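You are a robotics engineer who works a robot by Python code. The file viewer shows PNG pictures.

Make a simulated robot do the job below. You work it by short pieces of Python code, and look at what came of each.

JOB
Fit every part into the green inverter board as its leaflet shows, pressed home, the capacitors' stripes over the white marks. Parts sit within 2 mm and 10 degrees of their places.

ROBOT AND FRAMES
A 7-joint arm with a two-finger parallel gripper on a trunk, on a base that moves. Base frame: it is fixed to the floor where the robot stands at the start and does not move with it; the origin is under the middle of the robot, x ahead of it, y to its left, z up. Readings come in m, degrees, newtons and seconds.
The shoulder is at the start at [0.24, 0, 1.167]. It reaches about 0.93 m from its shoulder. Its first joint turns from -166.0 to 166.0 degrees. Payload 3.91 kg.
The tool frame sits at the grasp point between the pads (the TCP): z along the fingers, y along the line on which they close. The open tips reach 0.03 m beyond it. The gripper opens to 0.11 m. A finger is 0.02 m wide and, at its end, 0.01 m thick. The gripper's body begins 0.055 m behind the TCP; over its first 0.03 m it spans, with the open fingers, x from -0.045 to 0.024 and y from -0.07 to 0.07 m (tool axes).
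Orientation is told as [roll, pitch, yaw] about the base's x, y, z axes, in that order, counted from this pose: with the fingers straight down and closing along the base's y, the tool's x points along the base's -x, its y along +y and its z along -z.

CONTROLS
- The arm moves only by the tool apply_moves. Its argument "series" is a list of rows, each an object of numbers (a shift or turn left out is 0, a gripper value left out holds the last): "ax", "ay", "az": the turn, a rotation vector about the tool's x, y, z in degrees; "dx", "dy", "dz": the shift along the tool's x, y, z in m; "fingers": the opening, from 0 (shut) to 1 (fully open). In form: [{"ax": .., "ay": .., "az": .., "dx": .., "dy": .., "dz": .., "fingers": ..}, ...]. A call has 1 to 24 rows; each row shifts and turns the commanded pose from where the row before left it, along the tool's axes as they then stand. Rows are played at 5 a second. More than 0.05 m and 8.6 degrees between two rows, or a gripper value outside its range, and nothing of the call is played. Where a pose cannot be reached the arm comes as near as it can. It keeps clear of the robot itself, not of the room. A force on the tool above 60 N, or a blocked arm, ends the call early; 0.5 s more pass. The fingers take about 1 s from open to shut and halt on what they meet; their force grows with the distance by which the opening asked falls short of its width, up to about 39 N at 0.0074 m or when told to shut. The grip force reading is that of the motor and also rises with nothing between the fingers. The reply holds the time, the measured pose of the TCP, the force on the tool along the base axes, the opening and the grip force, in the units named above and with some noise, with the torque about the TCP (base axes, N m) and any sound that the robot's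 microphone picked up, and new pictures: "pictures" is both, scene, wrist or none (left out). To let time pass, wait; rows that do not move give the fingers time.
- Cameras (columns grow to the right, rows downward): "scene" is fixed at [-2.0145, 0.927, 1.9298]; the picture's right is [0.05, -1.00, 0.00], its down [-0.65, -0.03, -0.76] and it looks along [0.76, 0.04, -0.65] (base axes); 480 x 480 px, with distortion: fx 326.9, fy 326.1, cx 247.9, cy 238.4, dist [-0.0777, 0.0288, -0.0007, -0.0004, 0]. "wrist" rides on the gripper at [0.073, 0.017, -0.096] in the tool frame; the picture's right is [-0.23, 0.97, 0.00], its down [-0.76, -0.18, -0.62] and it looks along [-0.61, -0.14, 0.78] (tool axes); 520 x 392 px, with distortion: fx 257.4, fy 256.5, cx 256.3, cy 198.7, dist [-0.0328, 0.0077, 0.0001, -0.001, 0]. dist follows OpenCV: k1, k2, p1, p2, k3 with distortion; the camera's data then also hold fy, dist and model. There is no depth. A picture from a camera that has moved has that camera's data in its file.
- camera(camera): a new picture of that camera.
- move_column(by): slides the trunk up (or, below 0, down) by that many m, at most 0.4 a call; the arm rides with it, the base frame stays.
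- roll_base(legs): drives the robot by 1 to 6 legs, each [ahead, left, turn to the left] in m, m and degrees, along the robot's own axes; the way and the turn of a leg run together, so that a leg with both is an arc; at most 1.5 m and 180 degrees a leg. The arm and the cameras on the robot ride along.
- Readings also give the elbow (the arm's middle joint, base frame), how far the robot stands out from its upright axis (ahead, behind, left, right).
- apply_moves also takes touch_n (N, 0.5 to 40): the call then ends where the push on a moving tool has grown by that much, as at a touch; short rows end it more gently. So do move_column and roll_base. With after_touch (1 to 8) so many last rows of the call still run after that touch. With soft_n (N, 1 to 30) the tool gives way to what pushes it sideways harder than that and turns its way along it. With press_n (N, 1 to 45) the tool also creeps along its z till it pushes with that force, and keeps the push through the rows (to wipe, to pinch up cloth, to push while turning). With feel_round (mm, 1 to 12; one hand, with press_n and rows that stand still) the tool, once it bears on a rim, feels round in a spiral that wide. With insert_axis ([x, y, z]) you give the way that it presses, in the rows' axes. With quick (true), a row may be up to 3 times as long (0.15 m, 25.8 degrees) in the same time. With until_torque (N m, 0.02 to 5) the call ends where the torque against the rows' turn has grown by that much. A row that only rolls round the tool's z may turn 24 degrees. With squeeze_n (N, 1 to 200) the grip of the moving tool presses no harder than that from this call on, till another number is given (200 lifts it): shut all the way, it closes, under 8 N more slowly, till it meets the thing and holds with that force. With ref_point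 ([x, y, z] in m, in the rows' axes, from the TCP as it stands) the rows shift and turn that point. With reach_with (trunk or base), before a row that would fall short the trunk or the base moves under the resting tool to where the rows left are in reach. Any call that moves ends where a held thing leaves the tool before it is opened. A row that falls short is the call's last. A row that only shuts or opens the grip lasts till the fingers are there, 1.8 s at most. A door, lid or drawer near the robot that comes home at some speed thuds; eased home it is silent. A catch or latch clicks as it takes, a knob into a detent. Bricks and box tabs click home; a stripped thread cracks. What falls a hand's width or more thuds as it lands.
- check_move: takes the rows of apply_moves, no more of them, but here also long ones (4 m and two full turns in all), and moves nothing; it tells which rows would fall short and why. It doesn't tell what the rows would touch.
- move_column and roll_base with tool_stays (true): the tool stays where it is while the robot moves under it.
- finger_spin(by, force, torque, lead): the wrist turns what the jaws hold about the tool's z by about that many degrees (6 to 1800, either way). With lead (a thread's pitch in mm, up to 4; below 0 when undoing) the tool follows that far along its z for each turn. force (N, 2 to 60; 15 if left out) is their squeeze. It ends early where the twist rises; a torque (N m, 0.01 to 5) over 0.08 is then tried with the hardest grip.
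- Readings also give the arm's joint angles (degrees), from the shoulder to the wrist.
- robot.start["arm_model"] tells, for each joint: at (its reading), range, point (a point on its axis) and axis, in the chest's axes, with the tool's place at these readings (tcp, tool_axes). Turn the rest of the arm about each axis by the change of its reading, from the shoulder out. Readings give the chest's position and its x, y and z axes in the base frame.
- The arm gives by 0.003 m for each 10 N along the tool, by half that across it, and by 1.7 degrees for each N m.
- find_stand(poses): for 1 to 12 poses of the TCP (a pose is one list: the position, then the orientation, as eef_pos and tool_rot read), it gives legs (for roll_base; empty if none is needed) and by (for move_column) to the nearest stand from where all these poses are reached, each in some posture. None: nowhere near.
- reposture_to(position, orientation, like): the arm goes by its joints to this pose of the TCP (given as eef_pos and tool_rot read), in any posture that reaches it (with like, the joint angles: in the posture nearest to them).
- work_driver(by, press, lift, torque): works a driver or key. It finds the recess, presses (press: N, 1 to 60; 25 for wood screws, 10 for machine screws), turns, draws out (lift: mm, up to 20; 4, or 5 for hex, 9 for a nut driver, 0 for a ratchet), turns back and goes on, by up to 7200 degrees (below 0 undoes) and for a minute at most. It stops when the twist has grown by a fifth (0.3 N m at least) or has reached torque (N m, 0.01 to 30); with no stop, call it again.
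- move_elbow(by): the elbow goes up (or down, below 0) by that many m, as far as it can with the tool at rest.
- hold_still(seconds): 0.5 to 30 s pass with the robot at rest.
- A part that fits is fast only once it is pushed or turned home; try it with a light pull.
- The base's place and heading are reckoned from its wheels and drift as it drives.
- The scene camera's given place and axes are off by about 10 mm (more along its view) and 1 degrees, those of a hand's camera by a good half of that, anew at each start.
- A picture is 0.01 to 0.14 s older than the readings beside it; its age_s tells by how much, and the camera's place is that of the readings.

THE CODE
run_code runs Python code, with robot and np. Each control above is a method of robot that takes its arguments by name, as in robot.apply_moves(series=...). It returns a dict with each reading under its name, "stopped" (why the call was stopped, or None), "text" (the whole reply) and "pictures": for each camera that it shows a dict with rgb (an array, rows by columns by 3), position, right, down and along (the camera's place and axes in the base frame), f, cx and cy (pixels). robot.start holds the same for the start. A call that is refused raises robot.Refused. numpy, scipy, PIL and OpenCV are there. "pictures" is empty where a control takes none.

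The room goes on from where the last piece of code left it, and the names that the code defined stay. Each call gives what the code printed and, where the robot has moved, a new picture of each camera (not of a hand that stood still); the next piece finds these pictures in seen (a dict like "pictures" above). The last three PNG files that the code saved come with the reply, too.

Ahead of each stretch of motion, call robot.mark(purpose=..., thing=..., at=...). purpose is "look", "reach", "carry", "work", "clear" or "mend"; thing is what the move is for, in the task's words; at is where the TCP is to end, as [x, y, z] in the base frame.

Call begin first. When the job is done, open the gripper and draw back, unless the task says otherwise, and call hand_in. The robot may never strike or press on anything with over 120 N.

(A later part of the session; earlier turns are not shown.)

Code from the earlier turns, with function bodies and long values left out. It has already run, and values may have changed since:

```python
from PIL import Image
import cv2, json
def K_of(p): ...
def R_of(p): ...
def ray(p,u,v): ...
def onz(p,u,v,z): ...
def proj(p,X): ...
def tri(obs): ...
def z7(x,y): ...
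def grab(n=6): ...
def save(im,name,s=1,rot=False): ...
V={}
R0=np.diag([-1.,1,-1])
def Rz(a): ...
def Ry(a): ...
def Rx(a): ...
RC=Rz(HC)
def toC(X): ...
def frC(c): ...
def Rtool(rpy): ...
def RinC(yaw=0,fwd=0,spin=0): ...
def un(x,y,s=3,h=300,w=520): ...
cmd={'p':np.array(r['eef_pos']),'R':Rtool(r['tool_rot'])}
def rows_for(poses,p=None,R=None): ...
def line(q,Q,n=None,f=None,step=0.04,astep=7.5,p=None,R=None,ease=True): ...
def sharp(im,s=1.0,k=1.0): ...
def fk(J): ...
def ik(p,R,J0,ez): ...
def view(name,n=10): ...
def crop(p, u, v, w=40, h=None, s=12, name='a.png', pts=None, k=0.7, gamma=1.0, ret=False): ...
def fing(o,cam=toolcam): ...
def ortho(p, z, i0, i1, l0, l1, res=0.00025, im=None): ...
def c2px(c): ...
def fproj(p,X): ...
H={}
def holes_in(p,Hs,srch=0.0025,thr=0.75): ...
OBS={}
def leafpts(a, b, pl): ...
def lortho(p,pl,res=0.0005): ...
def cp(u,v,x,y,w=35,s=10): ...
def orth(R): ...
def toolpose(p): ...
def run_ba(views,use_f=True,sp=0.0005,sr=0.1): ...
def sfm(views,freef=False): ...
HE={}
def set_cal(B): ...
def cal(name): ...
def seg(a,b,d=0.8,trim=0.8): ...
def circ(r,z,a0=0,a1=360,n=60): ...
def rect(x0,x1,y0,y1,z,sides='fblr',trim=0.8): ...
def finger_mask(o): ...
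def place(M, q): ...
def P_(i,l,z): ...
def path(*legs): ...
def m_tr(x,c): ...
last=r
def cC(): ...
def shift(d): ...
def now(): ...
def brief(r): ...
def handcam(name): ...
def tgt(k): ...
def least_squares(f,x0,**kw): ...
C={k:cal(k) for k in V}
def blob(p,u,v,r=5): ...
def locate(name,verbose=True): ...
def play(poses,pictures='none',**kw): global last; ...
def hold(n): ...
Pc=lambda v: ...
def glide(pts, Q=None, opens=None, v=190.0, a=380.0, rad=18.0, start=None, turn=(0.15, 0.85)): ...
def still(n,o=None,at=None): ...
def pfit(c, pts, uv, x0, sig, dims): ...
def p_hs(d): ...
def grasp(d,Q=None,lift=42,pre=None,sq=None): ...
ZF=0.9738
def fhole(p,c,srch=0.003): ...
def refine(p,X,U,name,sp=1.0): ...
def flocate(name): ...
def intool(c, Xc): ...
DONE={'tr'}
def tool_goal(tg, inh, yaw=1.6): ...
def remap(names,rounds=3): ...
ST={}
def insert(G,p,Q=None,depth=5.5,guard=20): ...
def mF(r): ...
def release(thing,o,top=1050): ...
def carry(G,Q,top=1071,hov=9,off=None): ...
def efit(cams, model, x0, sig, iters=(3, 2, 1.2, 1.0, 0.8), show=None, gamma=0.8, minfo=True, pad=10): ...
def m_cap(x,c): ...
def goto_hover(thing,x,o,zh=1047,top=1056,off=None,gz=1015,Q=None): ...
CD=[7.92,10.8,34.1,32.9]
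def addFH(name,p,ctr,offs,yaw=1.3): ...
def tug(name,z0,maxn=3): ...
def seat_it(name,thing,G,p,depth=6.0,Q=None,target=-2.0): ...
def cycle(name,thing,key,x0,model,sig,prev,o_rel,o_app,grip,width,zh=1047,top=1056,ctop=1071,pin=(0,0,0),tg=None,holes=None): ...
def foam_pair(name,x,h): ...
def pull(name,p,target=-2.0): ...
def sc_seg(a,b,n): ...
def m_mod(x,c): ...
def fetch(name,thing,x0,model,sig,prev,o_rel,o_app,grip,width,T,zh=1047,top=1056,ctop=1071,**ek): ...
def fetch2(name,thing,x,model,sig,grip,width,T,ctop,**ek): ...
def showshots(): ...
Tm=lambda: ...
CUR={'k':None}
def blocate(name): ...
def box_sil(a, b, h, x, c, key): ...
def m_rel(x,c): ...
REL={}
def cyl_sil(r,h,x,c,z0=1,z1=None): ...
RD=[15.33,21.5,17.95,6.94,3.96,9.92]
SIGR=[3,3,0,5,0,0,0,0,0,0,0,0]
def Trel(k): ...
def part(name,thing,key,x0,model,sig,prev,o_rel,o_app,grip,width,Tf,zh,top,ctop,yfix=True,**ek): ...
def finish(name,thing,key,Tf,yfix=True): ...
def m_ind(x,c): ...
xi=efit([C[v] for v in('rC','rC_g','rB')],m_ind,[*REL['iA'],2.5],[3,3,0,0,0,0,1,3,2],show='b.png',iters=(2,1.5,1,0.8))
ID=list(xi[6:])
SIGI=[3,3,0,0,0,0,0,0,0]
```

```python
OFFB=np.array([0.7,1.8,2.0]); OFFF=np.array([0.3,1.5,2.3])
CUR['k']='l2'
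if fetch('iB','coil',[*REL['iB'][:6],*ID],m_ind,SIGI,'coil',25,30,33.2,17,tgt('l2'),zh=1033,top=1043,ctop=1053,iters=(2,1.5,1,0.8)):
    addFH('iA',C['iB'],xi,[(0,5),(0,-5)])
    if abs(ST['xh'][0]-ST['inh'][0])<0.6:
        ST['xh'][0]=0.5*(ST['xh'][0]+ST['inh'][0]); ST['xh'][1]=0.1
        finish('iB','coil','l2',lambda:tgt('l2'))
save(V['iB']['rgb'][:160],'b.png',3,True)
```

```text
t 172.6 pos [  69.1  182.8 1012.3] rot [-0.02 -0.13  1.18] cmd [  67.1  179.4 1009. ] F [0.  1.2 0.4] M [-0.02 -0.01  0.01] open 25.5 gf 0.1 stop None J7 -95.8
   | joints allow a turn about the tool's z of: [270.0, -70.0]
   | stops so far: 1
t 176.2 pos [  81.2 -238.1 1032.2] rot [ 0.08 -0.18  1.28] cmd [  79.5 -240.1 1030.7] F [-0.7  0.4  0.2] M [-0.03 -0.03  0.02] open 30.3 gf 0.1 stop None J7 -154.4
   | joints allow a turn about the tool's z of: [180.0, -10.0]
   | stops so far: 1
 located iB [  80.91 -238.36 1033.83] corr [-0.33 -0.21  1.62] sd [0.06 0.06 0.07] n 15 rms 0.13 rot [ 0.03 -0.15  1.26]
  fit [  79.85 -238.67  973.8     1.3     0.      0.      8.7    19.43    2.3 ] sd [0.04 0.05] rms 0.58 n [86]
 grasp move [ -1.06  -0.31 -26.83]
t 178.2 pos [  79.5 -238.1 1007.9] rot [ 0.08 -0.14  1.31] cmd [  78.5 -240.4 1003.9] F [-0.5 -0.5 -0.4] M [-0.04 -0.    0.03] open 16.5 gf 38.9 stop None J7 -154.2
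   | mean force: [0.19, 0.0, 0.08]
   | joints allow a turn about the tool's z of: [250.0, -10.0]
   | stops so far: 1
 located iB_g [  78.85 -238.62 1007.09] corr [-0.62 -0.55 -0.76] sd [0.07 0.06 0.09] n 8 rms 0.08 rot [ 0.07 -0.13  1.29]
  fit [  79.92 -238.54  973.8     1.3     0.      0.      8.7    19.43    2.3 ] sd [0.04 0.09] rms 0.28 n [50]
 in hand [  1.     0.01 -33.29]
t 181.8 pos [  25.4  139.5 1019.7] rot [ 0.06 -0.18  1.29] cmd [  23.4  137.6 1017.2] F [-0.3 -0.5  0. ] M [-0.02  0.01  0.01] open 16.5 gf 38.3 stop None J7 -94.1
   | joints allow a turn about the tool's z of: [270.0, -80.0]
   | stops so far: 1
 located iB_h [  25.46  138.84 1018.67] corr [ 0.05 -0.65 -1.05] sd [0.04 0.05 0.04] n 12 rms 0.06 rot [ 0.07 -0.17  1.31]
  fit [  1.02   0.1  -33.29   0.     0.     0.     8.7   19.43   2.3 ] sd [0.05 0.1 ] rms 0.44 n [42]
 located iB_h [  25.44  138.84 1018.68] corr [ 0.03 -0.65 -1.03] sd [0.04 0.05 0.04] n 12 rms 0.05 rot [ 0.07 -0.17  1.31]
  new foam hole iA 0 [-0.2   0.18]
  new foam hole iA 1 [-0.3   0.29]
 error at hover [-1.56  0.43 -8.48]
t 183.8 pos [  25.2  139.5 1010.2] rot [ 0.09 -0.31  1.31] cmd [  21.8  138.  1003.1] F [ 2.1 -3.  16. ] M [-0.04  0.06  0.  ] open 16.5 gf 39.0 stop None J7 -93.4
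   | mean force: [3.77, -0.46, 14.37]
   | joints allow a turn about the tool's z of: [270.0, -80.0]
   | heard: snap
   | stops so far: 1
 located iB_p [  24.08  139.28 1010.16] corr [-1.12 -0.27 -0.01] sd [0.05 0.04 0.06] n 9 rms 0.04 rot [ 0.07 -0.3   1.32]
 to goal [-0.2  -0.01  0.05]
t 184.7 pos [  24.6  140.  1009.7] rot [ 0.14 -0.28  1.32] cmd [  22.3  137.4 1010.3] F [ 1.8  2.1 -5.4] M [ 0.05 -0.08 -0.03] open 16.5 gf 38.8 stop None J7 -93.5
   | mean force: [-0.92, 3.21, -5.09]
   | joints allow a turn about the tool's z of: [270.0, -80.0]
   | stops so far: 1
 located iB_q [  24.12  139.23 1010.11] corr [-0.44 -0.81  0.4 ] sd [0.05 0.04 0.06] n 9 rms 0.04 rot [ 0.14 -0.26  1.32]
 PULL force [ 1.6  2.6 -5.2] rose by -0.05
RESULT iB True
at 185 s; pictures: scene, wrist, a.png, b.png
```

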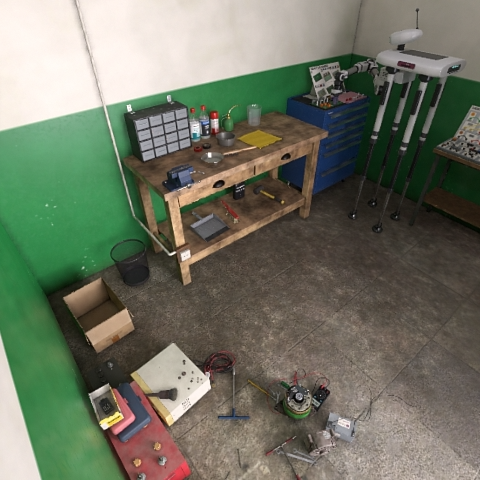

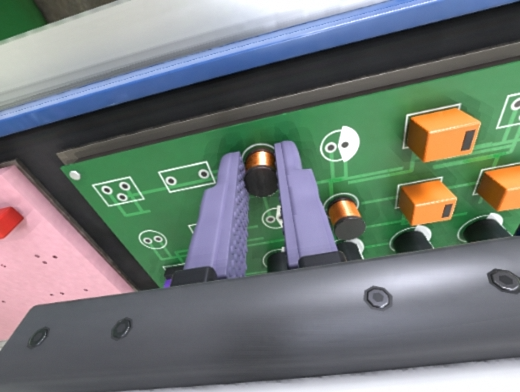

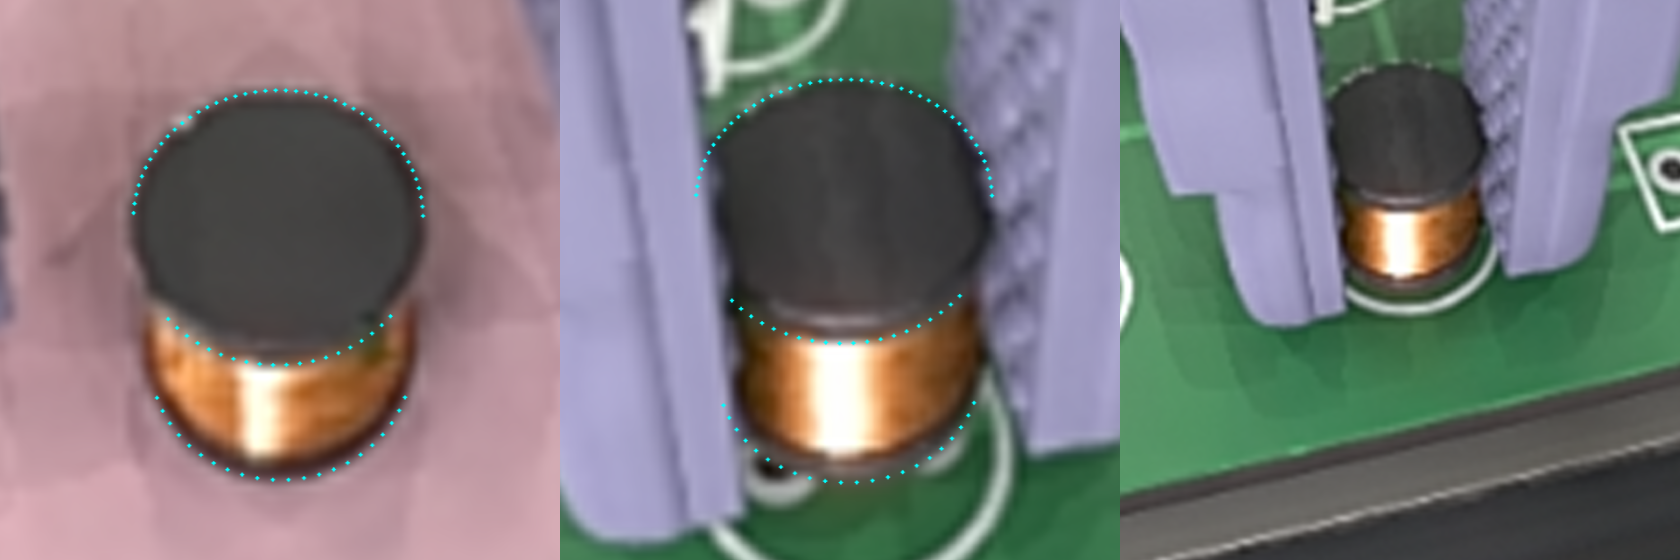

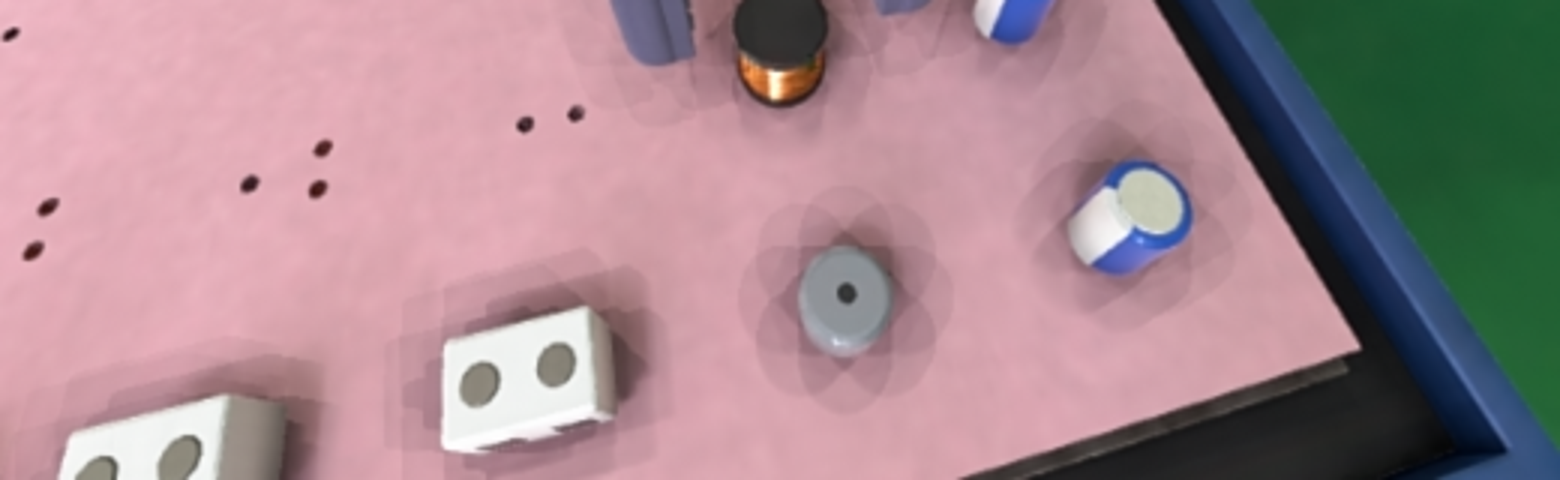

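```python
def pull(name,p,target=-2.0):
    F=mF(last); z0=toC(p['tp'])[2]*1000; c=cC()
    lat=np.clip(F[:2]/6.0,-0.7,0.7)
    q=Pc(c+[lat[0],lat[1],min((F[2]-target)/3.0+1.75,6.55)]); Q=cmd['R']
    r=play(path((q,Q,2,None),(q,Q,2,None))); brief(r)
    return tug(name,z0)
def m_bz(x,c):
    r,h,rh,hs=x[6:10]; a0,al=cyl_sil(r,h,x,c)
    top=circ(r,hs,a0+al+5,a0+360-al-5,36); bot=circ(r,0,a0-al+12,a0+al-8,22); ho=circ(rh,h,0,360,20)
    return (*place(np.vstack([top,bot,ho]),x[:6]),np.r_[np.zeros(58),-np.ones(20)])
X,e=tri([(C['iB'],*un(847,293,h=160)),(C['t1'],*un(1539,722))]); print(toC(X)*1000,e)
X=toC(X)*1000
xb=efit([C[v] for v in('iB','iA','iA_g','rC')],m_bz,[X[0],X[1],ZF*1000,1.3,0,0,7.3,X[2]-ZF*1000,1.6,X[2]-ZF*1000-1],[3,3,0,0,0,0,1,3,1,3],show='a.png',iters=(3,2,1.5,1,0.8))
```

```text
[  34.4338 -239.8914  986.228 ] [array([-0. ,  1.6]), array([-0.3, -0.8])]
  fit [  33.68 -239.45  973.8     1.3     0.      0.      7.17   13.      1.43   11.5 ] sd [0.03 0.05 0.04 0.1  0.02 0.16] rms 0.76 n [78, 78, 75, 77]
at 185 s; pictures: none, as the robot has not moved
```

```python
Image.fromarray(np.hstack([cv2.resize(i,(400,400)) for i in HE['show']])).save('a.png')
```

```text
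at 185 s; pictures: a.png
```

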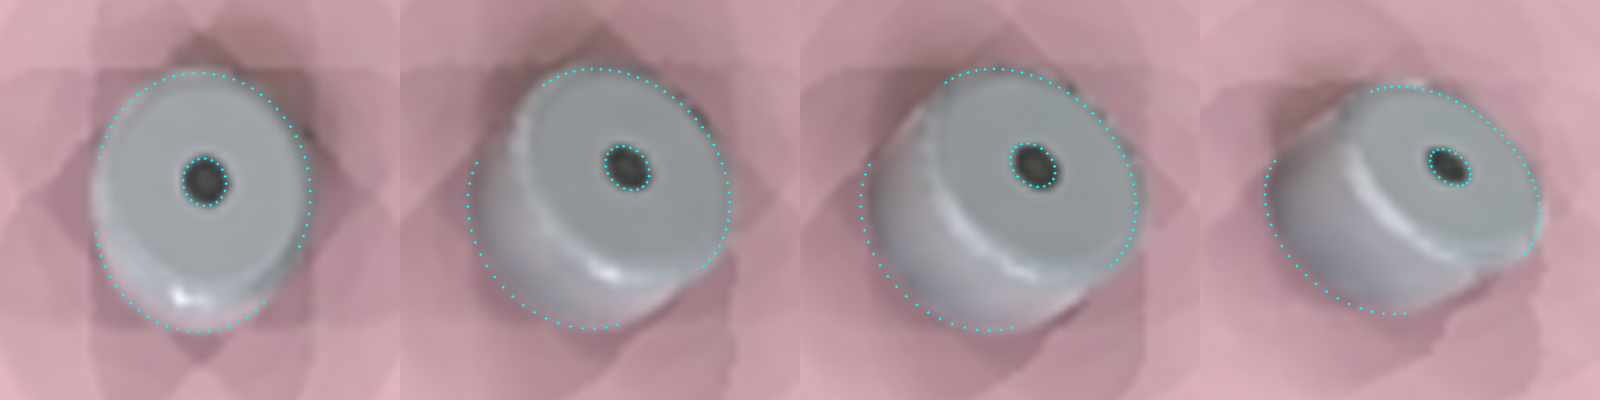

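```python
OFFB=np.array([1.3,1.5,2.3]); OFFF=np.array([0.6,1.6,2.8])
part('bz','buzzer','bz',xb,m_bz,[3,3,0,0,0,0,0,0,0,0],'coil',25,27,33.0,14,lambda:tgt('bz'),1030,1043,1052,iters=(2,1.5,1,0.8))
addFH('iB',C['bz'],REL['iB'],[(0,5),(0,-5)])
```

```text
t 185.6 pos [  24.8  138.8 1012. ] rot [ 0.11 -0.22  1.27] cmd [  22.3  137.4 1009.1] F [0.5 0.7 0.1] M [ 0.04 -0.02  0.01] open 25.3 gf 0.0 stop None J7 -93.6
   | joints allow a turn about the tool's z of: [270.0, -80.0]
   | stops so far: 1
t 188.8 pos [  33.2 -239.7 1030.4] rot [ 0.12 -0.05  1.35] cmd [  33.1 -241.1 1027.2] F [-0.2  0.3  0.2] M [-0.02  0.01  0.01] open 27.4 gf 0.1 stop None J7 -154.1
   | joints allow a turn about the tool's z of: [170.0, -20.0]
   | stops so far: 1
 located bz [  33.07 -239.66 1030.62] corr [-0.11  0.08  0.2 ] sd [0.1  0.08 0.11] n 12 rms 0.1 rot [ 0.08 -0.04  1.32]
  fit [  33.56 -239.54  973.8     1.3     0.      0.      7.17   13.      1.43   11.5 ] sd [0.06 0.06] rms 0.75 n [78]
 grasp move [  0.48   0.12 -23.82]
t 190.6 pos [  35.2 -237.9 1005. ] rot [-0.02 -0.13  1.46] cmd [  33.6 -240.9 1003.4] F [-0.7 -0.  -0.5] M [ 0.01 -0.01  0.01] open 13.4 gf 39.3 stop None J7 -153.7
   | mean force: [0.08, 0.05, 0.07]
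   | joints allow a turn about the tool's z of: [240.0, -10.0]
   | stops so far: 1
 located bz_g [  34.01 -239.1  1006.3 ] corr [-1.22 -1.23  1.33] sd [0.14 0.09 0.16] n 7 rms 0.12 rot [ 0.   -0.12  1.42]
  fit [  33.69 -239.    973.8     1.3     0.      0.      7.17   13.      1.43   11.5 ] sd [0.05 0.06] rms 0.21 n [46]
 in hand [ -0.39   0.11 -32.5 ]
t 193.6 pos [  70.2   54.5 1018.3] rot [ 0.02 -0.08  1.4 ] cmd [  69.2   51.6 1016.1] F [-0.1 -0.1  1.2] M [-0.02 -0.01  0.  ] open 13.4 gf 38.9 stop None J7 -109.3
   | joints allow a turn about the tool's z of: [280.0, -60.0]
   | stops so far: 1
 located bz_h [  69.69   54.49 1018.15] corr [-0.46  0.02 -0.14] sd [0.04 0.04 0.08] n 9 rms 0.06 rot [ 0.   -0.07  1.4 ]
  fit [ -0.26   0.07 -32.5    0.     0.     0.     7.17  13.     1.43  11.5 ] sd [0.06 0.07] rms 0.76 n [45]
 located bz_h [  69.68   54.47 1018.15] corr [-0.48  0.01 -0.14] sd [0.04 0.04 0.08] n 9 rms 0.05 rot [ 0.01 -0.07  1.4 ]
 error at hover [ 0.53 -1.35 -8.74]
t 195.5 pos [  70.2   52.9 1009.7] rot [ 0.22 -0.23  1.44] cmd [  69.7   50.3 1001.8] F [-2.1  2.9 14.6] M [0.08 0.03 0.02] open 13.4 gf 38.7 stop None J7 -109.5
   | mean force: [-3.1, 1.84, 15.18]
   | joints allow a turn about the tool's z of: [280.0, -60.0]
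   | heard: snap
   | stops so far: 1
 located bz_p [  70.03   53.08 1009.81] corr [-0.12  0.14  0.09] sd [0.04 0.03 0.08] n 9 rms 0.06 rot [ 0.21 -0.21  1.42]
 to goal [ 0.18  0.04 -0.4 ]
t 196.4 pos [  69.6   53.7 1009.9] rot [0.25 0.06 1.38] cmd [  69.5   50.8 1008.3] F [-0.6  3.9 -0.6] M [ 0.11  0.03 -0.01] open 13.4 gf 38.8 stop None J7 -109.5
   | mean force: [-2.62, 2.06, 0.08]
   | joints allow a turn about the tool's z of: [280.0, -60.0]
   | stops so far: 1
t 197.1 pos [  69.6   53.7 1009.9] rot [0.26 0.08 1.38] cmd [  69.5   50.8 1009. ] F [-0.2  4.2 -1.7] M [ 0.07  0.   -0.01] open 13.4 gf 38.6 stop None J7 -109.5
   | mean force: [-2.83, 2.72, -2.38]
   | joints allow a turn about the tool's z of: [280.0, -60.0]
   | stops so far: 1
 located bz_q [  70.19   53.05 1009.76] corr [ 0.54 -0.64 -0.16] sd [0.04 0.03 0.08] n 9 rms 0.06 rot [0.24 0.09 1.4 ]
 PULL force [-0.3  4.1 -2. ] rose by -0.05
RESULT bz True
  new foam hole iB 0 [-0.25  0.28]
  new foam hole iB 1 [-0.24  0.1 ]
at 197 s; pictures: scene, wrist, a.png
```

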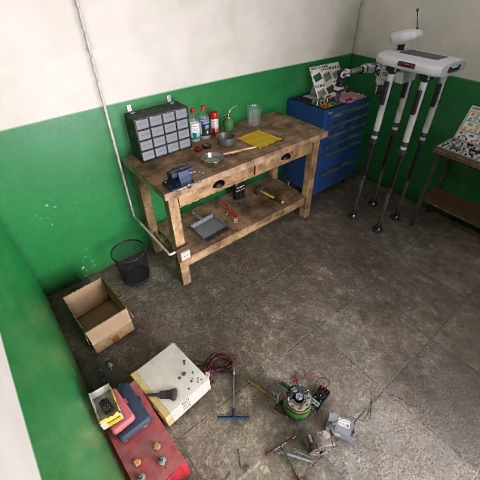

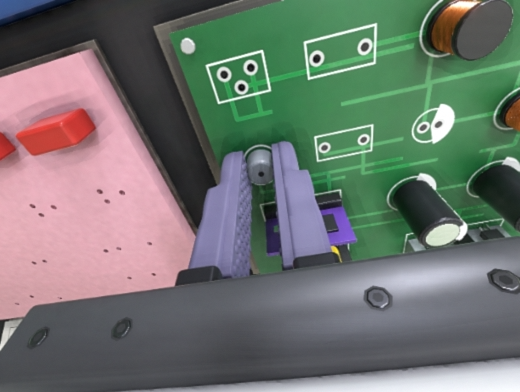

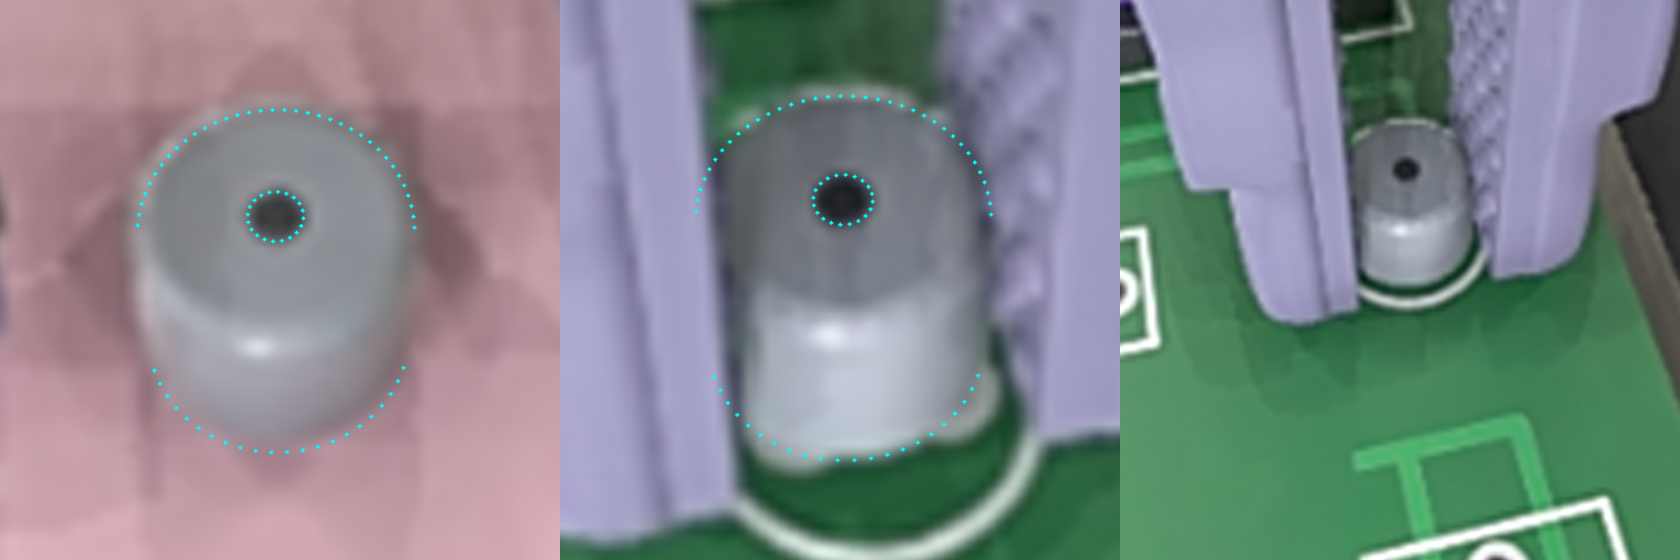

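```python
for v in('rA','rB','rC','iA','iB','bz'): flocate(v)
save(np.vstack([V['rB']['rgb'][:130],V['iA']['rgb'][:130]]),'a.png',3,True)
def lo(c,ctr,w=18): return ortho(c,HE['zb'],(ctr[0]-w)*1e-3,(ctr[0]+w)*1e-3,(ctr[1]-w)*1e-3,(ctr[1]+w)*1e-3,0.00005)[:720,:720]
save(np.hstack([lo(C['rA_h'],tgt('t1')),lo(C['bz_h'],tgt('t2'))]),'b.png')
print(tgt('t1'),tgt('t2'))
```

```text
located rA [  74.79  -41.21 1032.63] corr [-0.86 -1.18  0.52] sd [0.1  0.06 0.11] n 17 rms 0.16 rot [ 0.09 -0.39  1.59]
 located rB [  76.78  -90.31 1031.9 ] corr [-1.62  0.02  0.23] sd [0.06 0.06 0.09] n 13 rms 0.13 rot [0.13 0.27 1.13]
 located rC [  78.04 -141.19 1031.15] corr [-0.44  0.08  1.32] sd [0.05 0.05 0.06] n 18 rms 0.1 rot [ 0.09 -0.09  1.17]
 located iA [  77.3  -192.64 1029.61] corr [-0.32 -0.54  0.95] sd [0.06 0.05 0.09] n 18 rms 0.11 rot [ 0.05 -0.11  1.24]
 located iB [  80.91 -238.36 1033.83] corr [-0.33 -0.21  1.62] sd [0.06 0.05 0.07] n 17 rms 0.12 rot [ 0.03 -0.15  1.26]
 located bz [  33.07 -239.66 1030.62] corr [-0.11  0.08  0.19] sd [0.08 0.06 0.09] n 14 rms 0.1 rot [ 0.08 -0.04  1.32]
[ 21.3556 272.502  976.9156] [ 26.3626  52.3015 976.9156]
at 197 s; pictures: a.png, b.png
```

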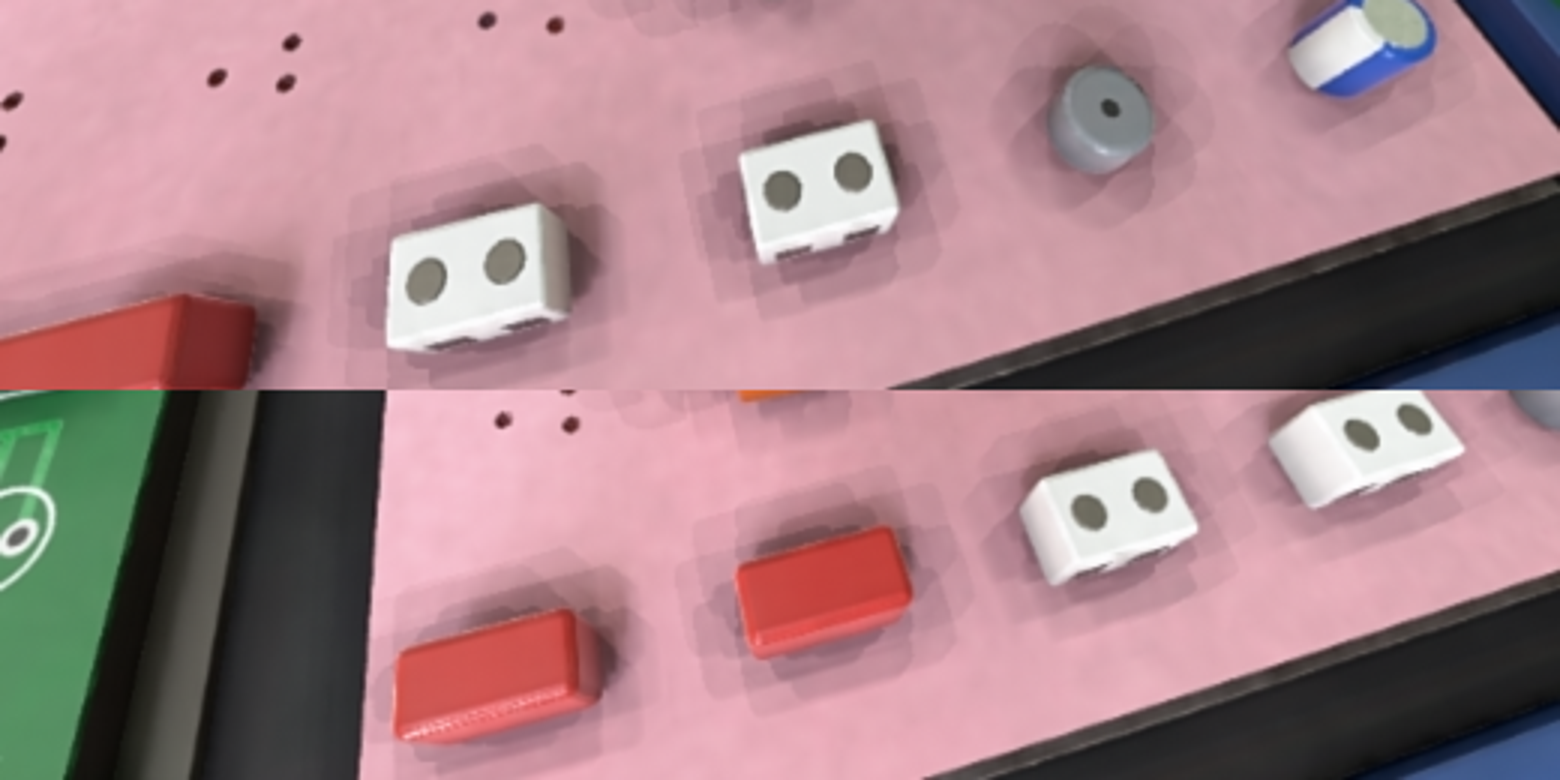

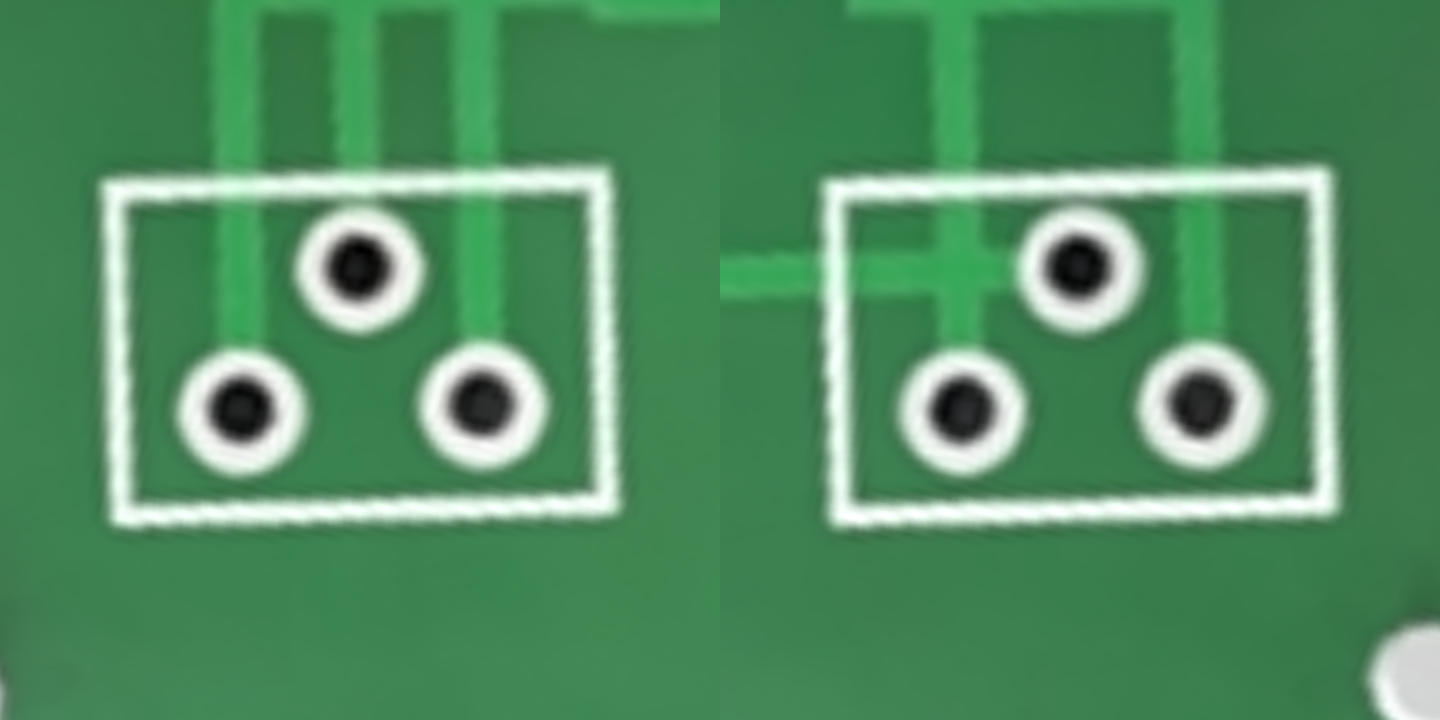

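```python
def m_term(x,c):
    a,b,h,sy,sr,sx=x[6:12]
    Bx=box_sil(a,b,h,x,c,(round(x[0]/15),round(x[1]/15)))
    Mk=np.vstack([circ(sr,h,0,360,22)+[sx,s*sy,0,0,0,0] for s in(1,-1)])
    return (*place(np.vstack([Bx,Mk]),x[:6]),np.r_[np.zeros(len(Bx)),-np.ones(len(Mk))])
def m_red(x,c):
    a,b,h=x[6:9]
    return place(box_sil(a,b,h,x,c,(round(x[0]/15),round(x[1]/15))),x[:6])
def m_blue(x,c):
    P,D,pol=m_cap(x,c); return P,D,pol
def g_(v,x,y,z): return toC(onz(C[v],*un(x,y,h=130),ZF+z*1e-3))*1000
tA=g_('iA',465,270,16); tB=g_('iA',818,181,16); fA=g_('rB',483,665-390,17); fB=g_('rB',818,578-390,17); print(tA,tB,fA,fB)
sh=[]
for nm,x0,vs,m,d,sg in [('tA',tA,['iA','rC','rB'],m_term,[14,22,16,5.5,3,0],[1,1,3,1,1,0]),('tB',tB,['iA','iB','rC'],m_term,[14,22,16,5.5,3,0],[1,1,3,1,1,0]),
    ('fA',fA,['rA','rB','rA_g'],m_red,[11,25.5,17],[1,1,4]),('fB',fB,['rA','rB','rC'],m_red,[11,25.5,17],[1,1,4])]:
    REL[nm]=efit([C[v] for v in vs],m,[x0[0],x0[1],ZF*1000,1.3,0,0,*d],[3,3,0,5,0,0,*sg],show=True,iters=(4,3,2,1.5,1,0.8)); sh.append(np.hstack([cv2.resize(i,(280,280)) for i in HE['show']]))
bB=toC(onz(C['iB'],*un(1148,200,h=160),ZF+0.021))*1000
for nm,x0,vs in [('bA',(81,-288.7),['k4','k3','iB']),('bB',bB,['iB','iA','bz'])]:
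    REL[nm]=efit([C[v] for v in vs],m_blue,[x0[0],x0[1],ZF*1000,1.3,0,0,5,7,21,33],[3,3,0,10,0,0,1,0,3,10],show=True,iters=(2.5,2,1.5,1,0.8)); sh.append(np.hstack([cv2.resize(i,(280,280)) for i in HE['show']]))
Image.fromarray(np.hstack([np.vstack(sh[:3]),np.vstack(sh[3:])])).save('a.png')
def m_mark(x,c):
    h,my,mw,ml=17.95,0,3.96,9.92; y0,y1=my-mw/2,my+mw/2; e=ml/2
    Mk=np.vstack([sc_seg((-e,y0,0),(e,y0,0),12),sc_seg((e,y0,0),(e,y1,0),5),sc_seg((e,y1,0),(-e,y1,0),12),sc_seg((-e,y1,0),(-e,y0,0),5)])
    return (*place(Mk,x[:6]),-np.ones(len(Mk)))
LM={}
for k,vs in (('r1',['iA_h','rB_h','rC_h','iA_p']),('r2',['iA_h','iB_h','iA_p','iB_p']),('r3',['iA_h','iB_h','iA_p','iB_p'])):
    t=Trel(k)+Rz(1.4)@[0,6.94,17.95]
    LM[k]=efit([C[v] for v in vs],m_mark,[*t,1.4,0,0],[2,2,1,5,0,0],iters=(2,1.5,1,0.8)); print(k,'seated offset',(LM[k][:3]-t).round(2))
```

```text
[  31.7336 -137.197   989.8   ] [  32.751  -189.6215  989.8   ] [ 30.1783 -36.7831 990.8   ] [ 31.3126 -87.051  990.8   ]
  fit [  31.5  -137.53  973.8     1.32    0.      0.     13.49   21.58   16.77    5.49    2.85    0.  ] sd [0.02 0.02 0.12 0.03 0.05 0.06 0.02 0.02] rms 0.68 n [131, 132, 132]
  fit [  32.65 -189.48  973.8     1.39    0.      0.     13.53   21.58   16.79    5.5     2.85    0.  ] sd [0.02 0.02 0.12 0.04 0.05 0.06 0.02 0.02] rms 0.71 n [132, 132, 132]
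  fit [ 29.36 -37.68 973.8    2.28   0.     0.    10.89  25.15  18.62] sd [0.03 0.02 0.16 0.05 0.06 0.14] rms 0.73 n [88, 86, 88]
  fit [ 30.44 -87.66 973.8    1.49   0.     0.    10.69  24.95  18.73] sd [0.02 0.03 0.16 0.05 0.07 0.11] rms 0.67 n [88, 88, 88]
  fit [  80.83 -288.65  973.8     0.89    0.      0.      5.09    7.     20.81   33.14] sd [0.03 0.04 0.38 0.02 0.1  0.38] rms 0.3 n [62, 62, 62]
  fit [  34.9  -289.76  973.8     0.99    0.      0.      5.08    7.     20.43   34.  ] sd [0.03 0.07 0.4  0.02 0.09 0.4 ] rms 0.28 n [62, 62, 62]
  fit [ 65.   280.47 994.92   1.34   0.     0.  ] sd [0.07 0.06 0.09 0.45] rms 0.32 n [34, 34, 34, 34]
r1 seated offset [0.16 0.   0.05]
  fit [ 65.91 234.43 994.99   1.62   0.     0.  ] sd [0.09 0.06 0.1  0.47] rms 0.35 n [34, 34, 34, 34]
r2 seated offset [0.01 0.04 0.12]
  fit [ 22.99 233.49 994.93   1.4    0.     0.  ] sd [0.04 0.04 0.08 0.37] rms 0.32 n [34, 34, 34, 34]
r3 seated offset [0.08 0.07 0.07]
at 197 s; pictures: a.png
```

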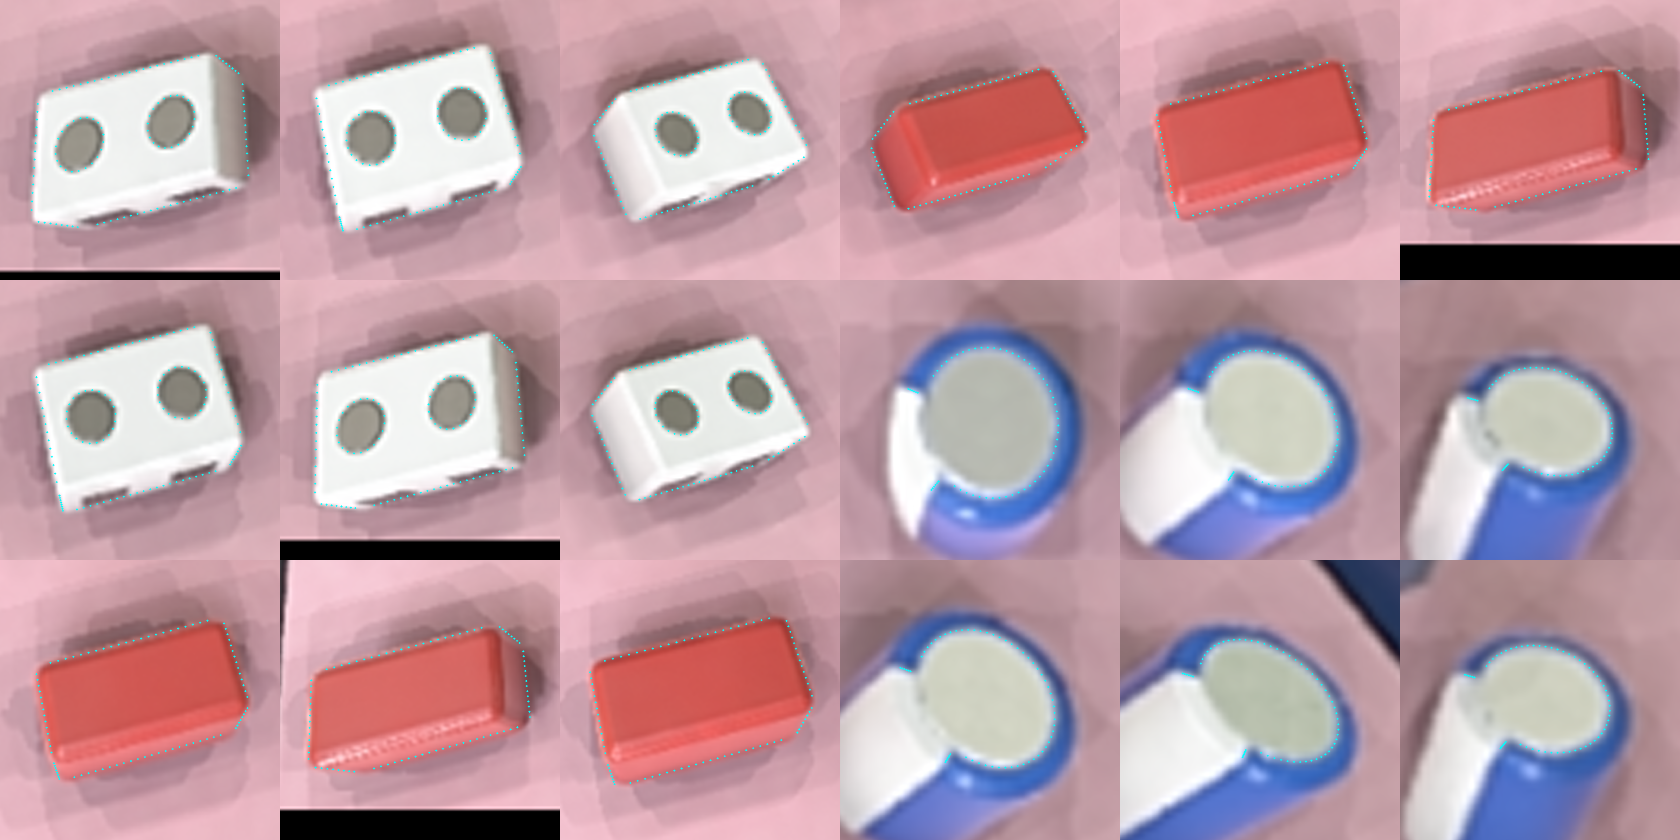

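```python
import io,contextlib
LMS={k:(m_mark,v,np.zeros(3)) for k,v in LM.items()}
for k,vs in (('c2',['iA_h','k3_h','k4_h']),('c3',['k4_h','mod_h','k4_p']),('c4',['mod_h','bz_h','rB_h']),('c1',['iA_h','k2_h','k3_h'])):
    t=tgt(k); x=efit([C[v] for v in vs],m_cap,[*t,1.4,0,0,*CD],[2,2,1,10,0,0,0.2,0,0,0],iters=(2,1.5,1,0.8)); print(k,'seated offset',(x[:3]-t).round(2),'yaw',x[3].round(1))
    LMS[k]=(m_cap,x,np.array([0,0,CD[2]]))
def blocate(name):
    p=cal(name); ob=holes_in(p,{k:v for k,v in H.items() if k[0] not in DONE and k[0]!=CUR['k']},0.003); m=finger_mask(p['open'])
    ob={k:u for k,u in ob.items() if not m[int(u[1]),int(u[0])]}; OBS[name]=ob; ks=list(ob)
    X=[H[k] for k in ks]; U=[ob[k] for k in ks]; q=p; used=[]
    if len(ks)>=2:
        with contextlib.redirect_stdout(io.StringIO()): q=refine(p,frC(np.array(X)),np.array(U),name)
    for k,(mod,x,o) in LMS.items():
        uv=fproj(q,mod(x,q)[0]); ii=np.round(uv).astype(int)
        if ii[:,0].min()<6 or ii[:,0].max()>513 or ii[:,1].min()<6 or ii[:,1].max()>385 or m[ii[:,1],ii[:,0]].mean()>0.05: continue
        sg=np.zeros(len(x)); sg[:2]=3
        y=efit([q],mod,x,sg,iters=(3.5,2.5,1.5,1,0.8),minfo=False)
        if np.linalg.norm(y[:2]-x[:2])>(1.0 if len(ks)>=3 else 3.5): continue
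        X.append((x[:3]+o)*1e-3); U.append(fproj(q,frC((y[:3]+o)*1e-3))[0]); used.append(k)
    ST['nref']=len(X)
    if len(X)<1: print(' no holes',name); C[name]=p; return p
    print('  refs',len(ks),used,end=''); C[name]=refine(p,frC(np.array(X)),np.array(U),name); return C[name]
def remap(names,rounds=0): pass
def finish(name,thing,key,Tf,yfix=True):
    xh=ST['xh'].copy(); inh=ST['inh']; p=C[name+'_h']
    bad=abs(xh[0]-inh[0])>0.6 or abs(xh[3])>3 or (abs(xh[1]-0.1)>0.6 and yfix!='force')
    xh[1]=0.1 if yfix=='force' else 0.5*(xh[1]+0.1)
    G=Tf()-(RC.T@p['tR']@R0)@xh[:3]; ST['G']=G; e=G-toC(p['tp'])*1000; print(' error at hover',e.round(2))
    if bad or np.linalg.norm(e[:2])>3 or e[2]>-6 or ST['nref']<3: print('CHECK hover'); return False
    ok,p=seat_it(name,thing,G,p,depth=5.4)
    ST['shots'].append(crop(p,262,150,60,60,s=5,gamma=0.8,ret=True)); showshots()
    if ok: DONE.add(key)
    print('RESULT',name,ok); return ok
CUR['k']='r3'; blocate('rC_h'); CUR['k']='l2'; blocate('iB_h')
TD=[13.5,21.58,16.78,5.5,2.85,0]
Tterm=lambda k:tgt(k)+Rz(1.4)@[2/3,0,0]
OFFB=np.array([0.9,2.0,2.2]); OFFF=np.array([0.4,1.6,3.0])
part('tA','terminal block','t1',[*REL['tA'][:6],*TD],m_term,SIGR,'buzzer',23,34,34,21,lambda:Tterm('t1'),1031,1043,1053,iters=(2.5,1.5,1,0.8))
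addFH('bz',C['tA'],xb,[(0,4),(0,-4)])
```

```text
fit [108.98 227.85 976.99   0.95   0.     0.     7.96  10.8   34.1   32.9 ] sd [0.07 0.06 0.09 0.27 0.02] rms 0.38 n [31, 62, 62]
c2 seated offset [-0.11 -0.58  0.08] yaw 1.0
  fit [110.   182.96 977.06   1.19   0.     0.     7.98  10.8   34.1   32.9 ] sd [0.06 0.05 0.08 0.3  0.02] rms 0.32 n [62, 27, 62]
c3 seated offset [-0.18  0.61  0.15] yaw 1.2
  fit [111.15 137.05 976.99   1.18   0.     0.     7.94  10.8   34.1   32.9 ] sd [0.05 0.04 0.05 0.32 0.02] rms 0.4 n [62, 62, 62]
c4 seated offset [-0.09  0.76  0.07] yaw 1.2
  fit [108.02 275.08 977.06   1.02   0.     0.     7.95  10.8   34.1   32.9 ] sd [0.06 0.06 0.08 0.26 0.02] rms 0.3 n [62, 62, 62]
c1 seated offset [-0.02  0.54  0.14] yaw 1.0
  refs 13 ['r1'] located rC_h [  22.61  225.81 1018.66] corr [-0.91 -1.78 -0.72] sd [0.05 0.04 0.06] n 14 rms 0.07 rot [-0.02  0.03  1.47]
  refs 10 ['r2', 'r3'] located iB_h [  25.43  138.82 1018.71] corr [ 0.01 -0.66 -1.01] sd [0.04 0.04 0.04] n 12 rms 0.04 rot [ 0.07 -0.18  1.31]
t 198.2 pos [  69.4   51.2 1010. ] rot [ 0.27 -0.07  1.52] cmd [  69.5   50.8 1007.8] F [ 0.2  0.4 -0.1] M [-0.    0.01 -0.03] open 23.5 gf 0.0 stop None J7 -109.7
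   | joints allow a turn about the tool's z of: [280.0, -60.0]
   | stops so far: 1
t 200.3 pos [  32.6 -137.9 1029.6] rot [ 0.21 -0.06  1.5 ] cmd [  31.1 -139.1 1028. ] F [-0.3 -0.3 -0.2] M [-0.04  0.01 -0.02] open 34.3 gf 0.0 stop None J7 -137.1
   | joints allow a turn about the tool's z of: [120.0, -30.0]
   | stops so far: 1
 located tA [  32.13 -137.86 1029.77] corr [-0.47  0.02  0.15] sd [0.06 0.07 0.07] n 12 rms 0.11 rot [ 0.27 -0.06  1.42]
  fit [  31.27 -137.45  973.8     1.47    0.      0.     13.5    21.58   16.78    5.5     2.85    0.  ] sd [0.03 0.03 0.31] rms 0.58 n [132]
 grasp move [ -0.87   0.41 -21.97]
t 202.1 pos [  31.2 -134.7 1008. ] rot [0.14 0.02 1.61] cmd [  30.2 -138.7 1006. ] F [-0.6 -0.  -0.5] M [-0.03 -0.02 -0.02] open 20.8 gf 39.0 stop None J7 -136.4
   | mean force: [0.04, -0.11, -0.01]
   | joints allow a turn about the tool's z of: [170.0, -30.0]
   | stops so far: 1
 located tA_g [  30.3  -136.74 1008.28] corr [-0.89 -2.05  0.25] sd [0.06 0.06 0.06] n 11 rms 0.14 rot [0.18 0.01 1.5 ]
  fit [  31.32 -136.62  973.8     1.13    0.      0.     13.5    21.58   16.78    5.5     2.85    0.  ] sd [0.03 0.06 0.37] rms 0.28 n [73]
 in hand [  1.02  -0.01 -34.48]
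t 205.9 pos [  21.6  273.  1021.2] rot [-0.05 -0.03  1.53] cmd [  20.1  270.5 1018.2] F [ 0.1  0.4 -0.1] M [ 0.02 -0.06  0.01] open 20.8 gf 38.8 stop None J7 -84.3
   | joints allow a turn about the tool's z of: [260.0, -90.0]
   | stops so far: 1
  refs 7 [] located tA_h [  21.28  271.67 1019.72] corr [-0.36 -1.29 -1.43] sd [0.14 0.15 0.2 ] n 7 rms 0.08 rot [-0.03 -0.01  1.54]
  fit [  1.04   0.06 -34.48  -0.17   0.     0.    13.5   21.58  16.78   5.5    2.85   0.  ] sd [0.03 0.06 0.38] rms 0.42 n [73]
  refs 7 [] located tA_h [  21.28  271.67 1019.72] corr [-0.36 -1.29 -1.43] sd [0.14 0.15 0.2 ] n 7 rms 0.08 rot [-0.03 -0.01  1.54]
 error at hover [-0.3   0.76 -8.33]
t 207.9 pos [  21.5  272.9 1011.7] rot [-0.05 -0.13  1.54] cmd [  19.8  271.3 1004.5] F [ 0.2 -1.  12.6] M [-0.04  0.01 -0.02] open 20.8 gf 38.9 stop None J7 -84.0
   | mean force: [2.05, -0.74, 12.15]
   | joints allow a turn about the tool's z of: [260.0, -90.0]
   | heard: snap
   | stops so far: 1
  refs 7 [] located tA_p [  20.92  272.39 1011.16] corr [-0.54 -0.49 -0.52] sd [0.14 0.15 0.2 ] n 7 rms 0.07 rot [-0.03 -0.11  1.54]
 to goal [0.06 0.03 0.23]
t 208.8 pos [  20.8  273.4 1011.2] rot [-0.06  0.07  1.56] cmd [  20.   270.9 1010.9] F [-1.8 -1.6 -1.8] M [-0.01  0.02 -0.03] open 20.8 gf 38.8 stop None J7 -84.1
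   | mean force: [0.55, -3.11, -2.31]
   | joints allow a turn about the tool's z of: [260.0, -90.0]
   | stops so far: 1
  refs 7 [] located tA_q [  20.87  272.62 1011.6 ] corr [ 0.06 -0.82  0.37] sd [0.13 0.15 0.2 ] n 7 rms 0.05 rot [-0.05  0.08  1.54]
 PULL force [-1.7 -2.2 -2.1] rose by 0.43
RESULT tA True
  new foam hole bz 0 [-0.28 -0.08]
  new foam hole bz 1 [-0.15 -0.03]
at 209 s; pictures: scene, wrist, a.png
```

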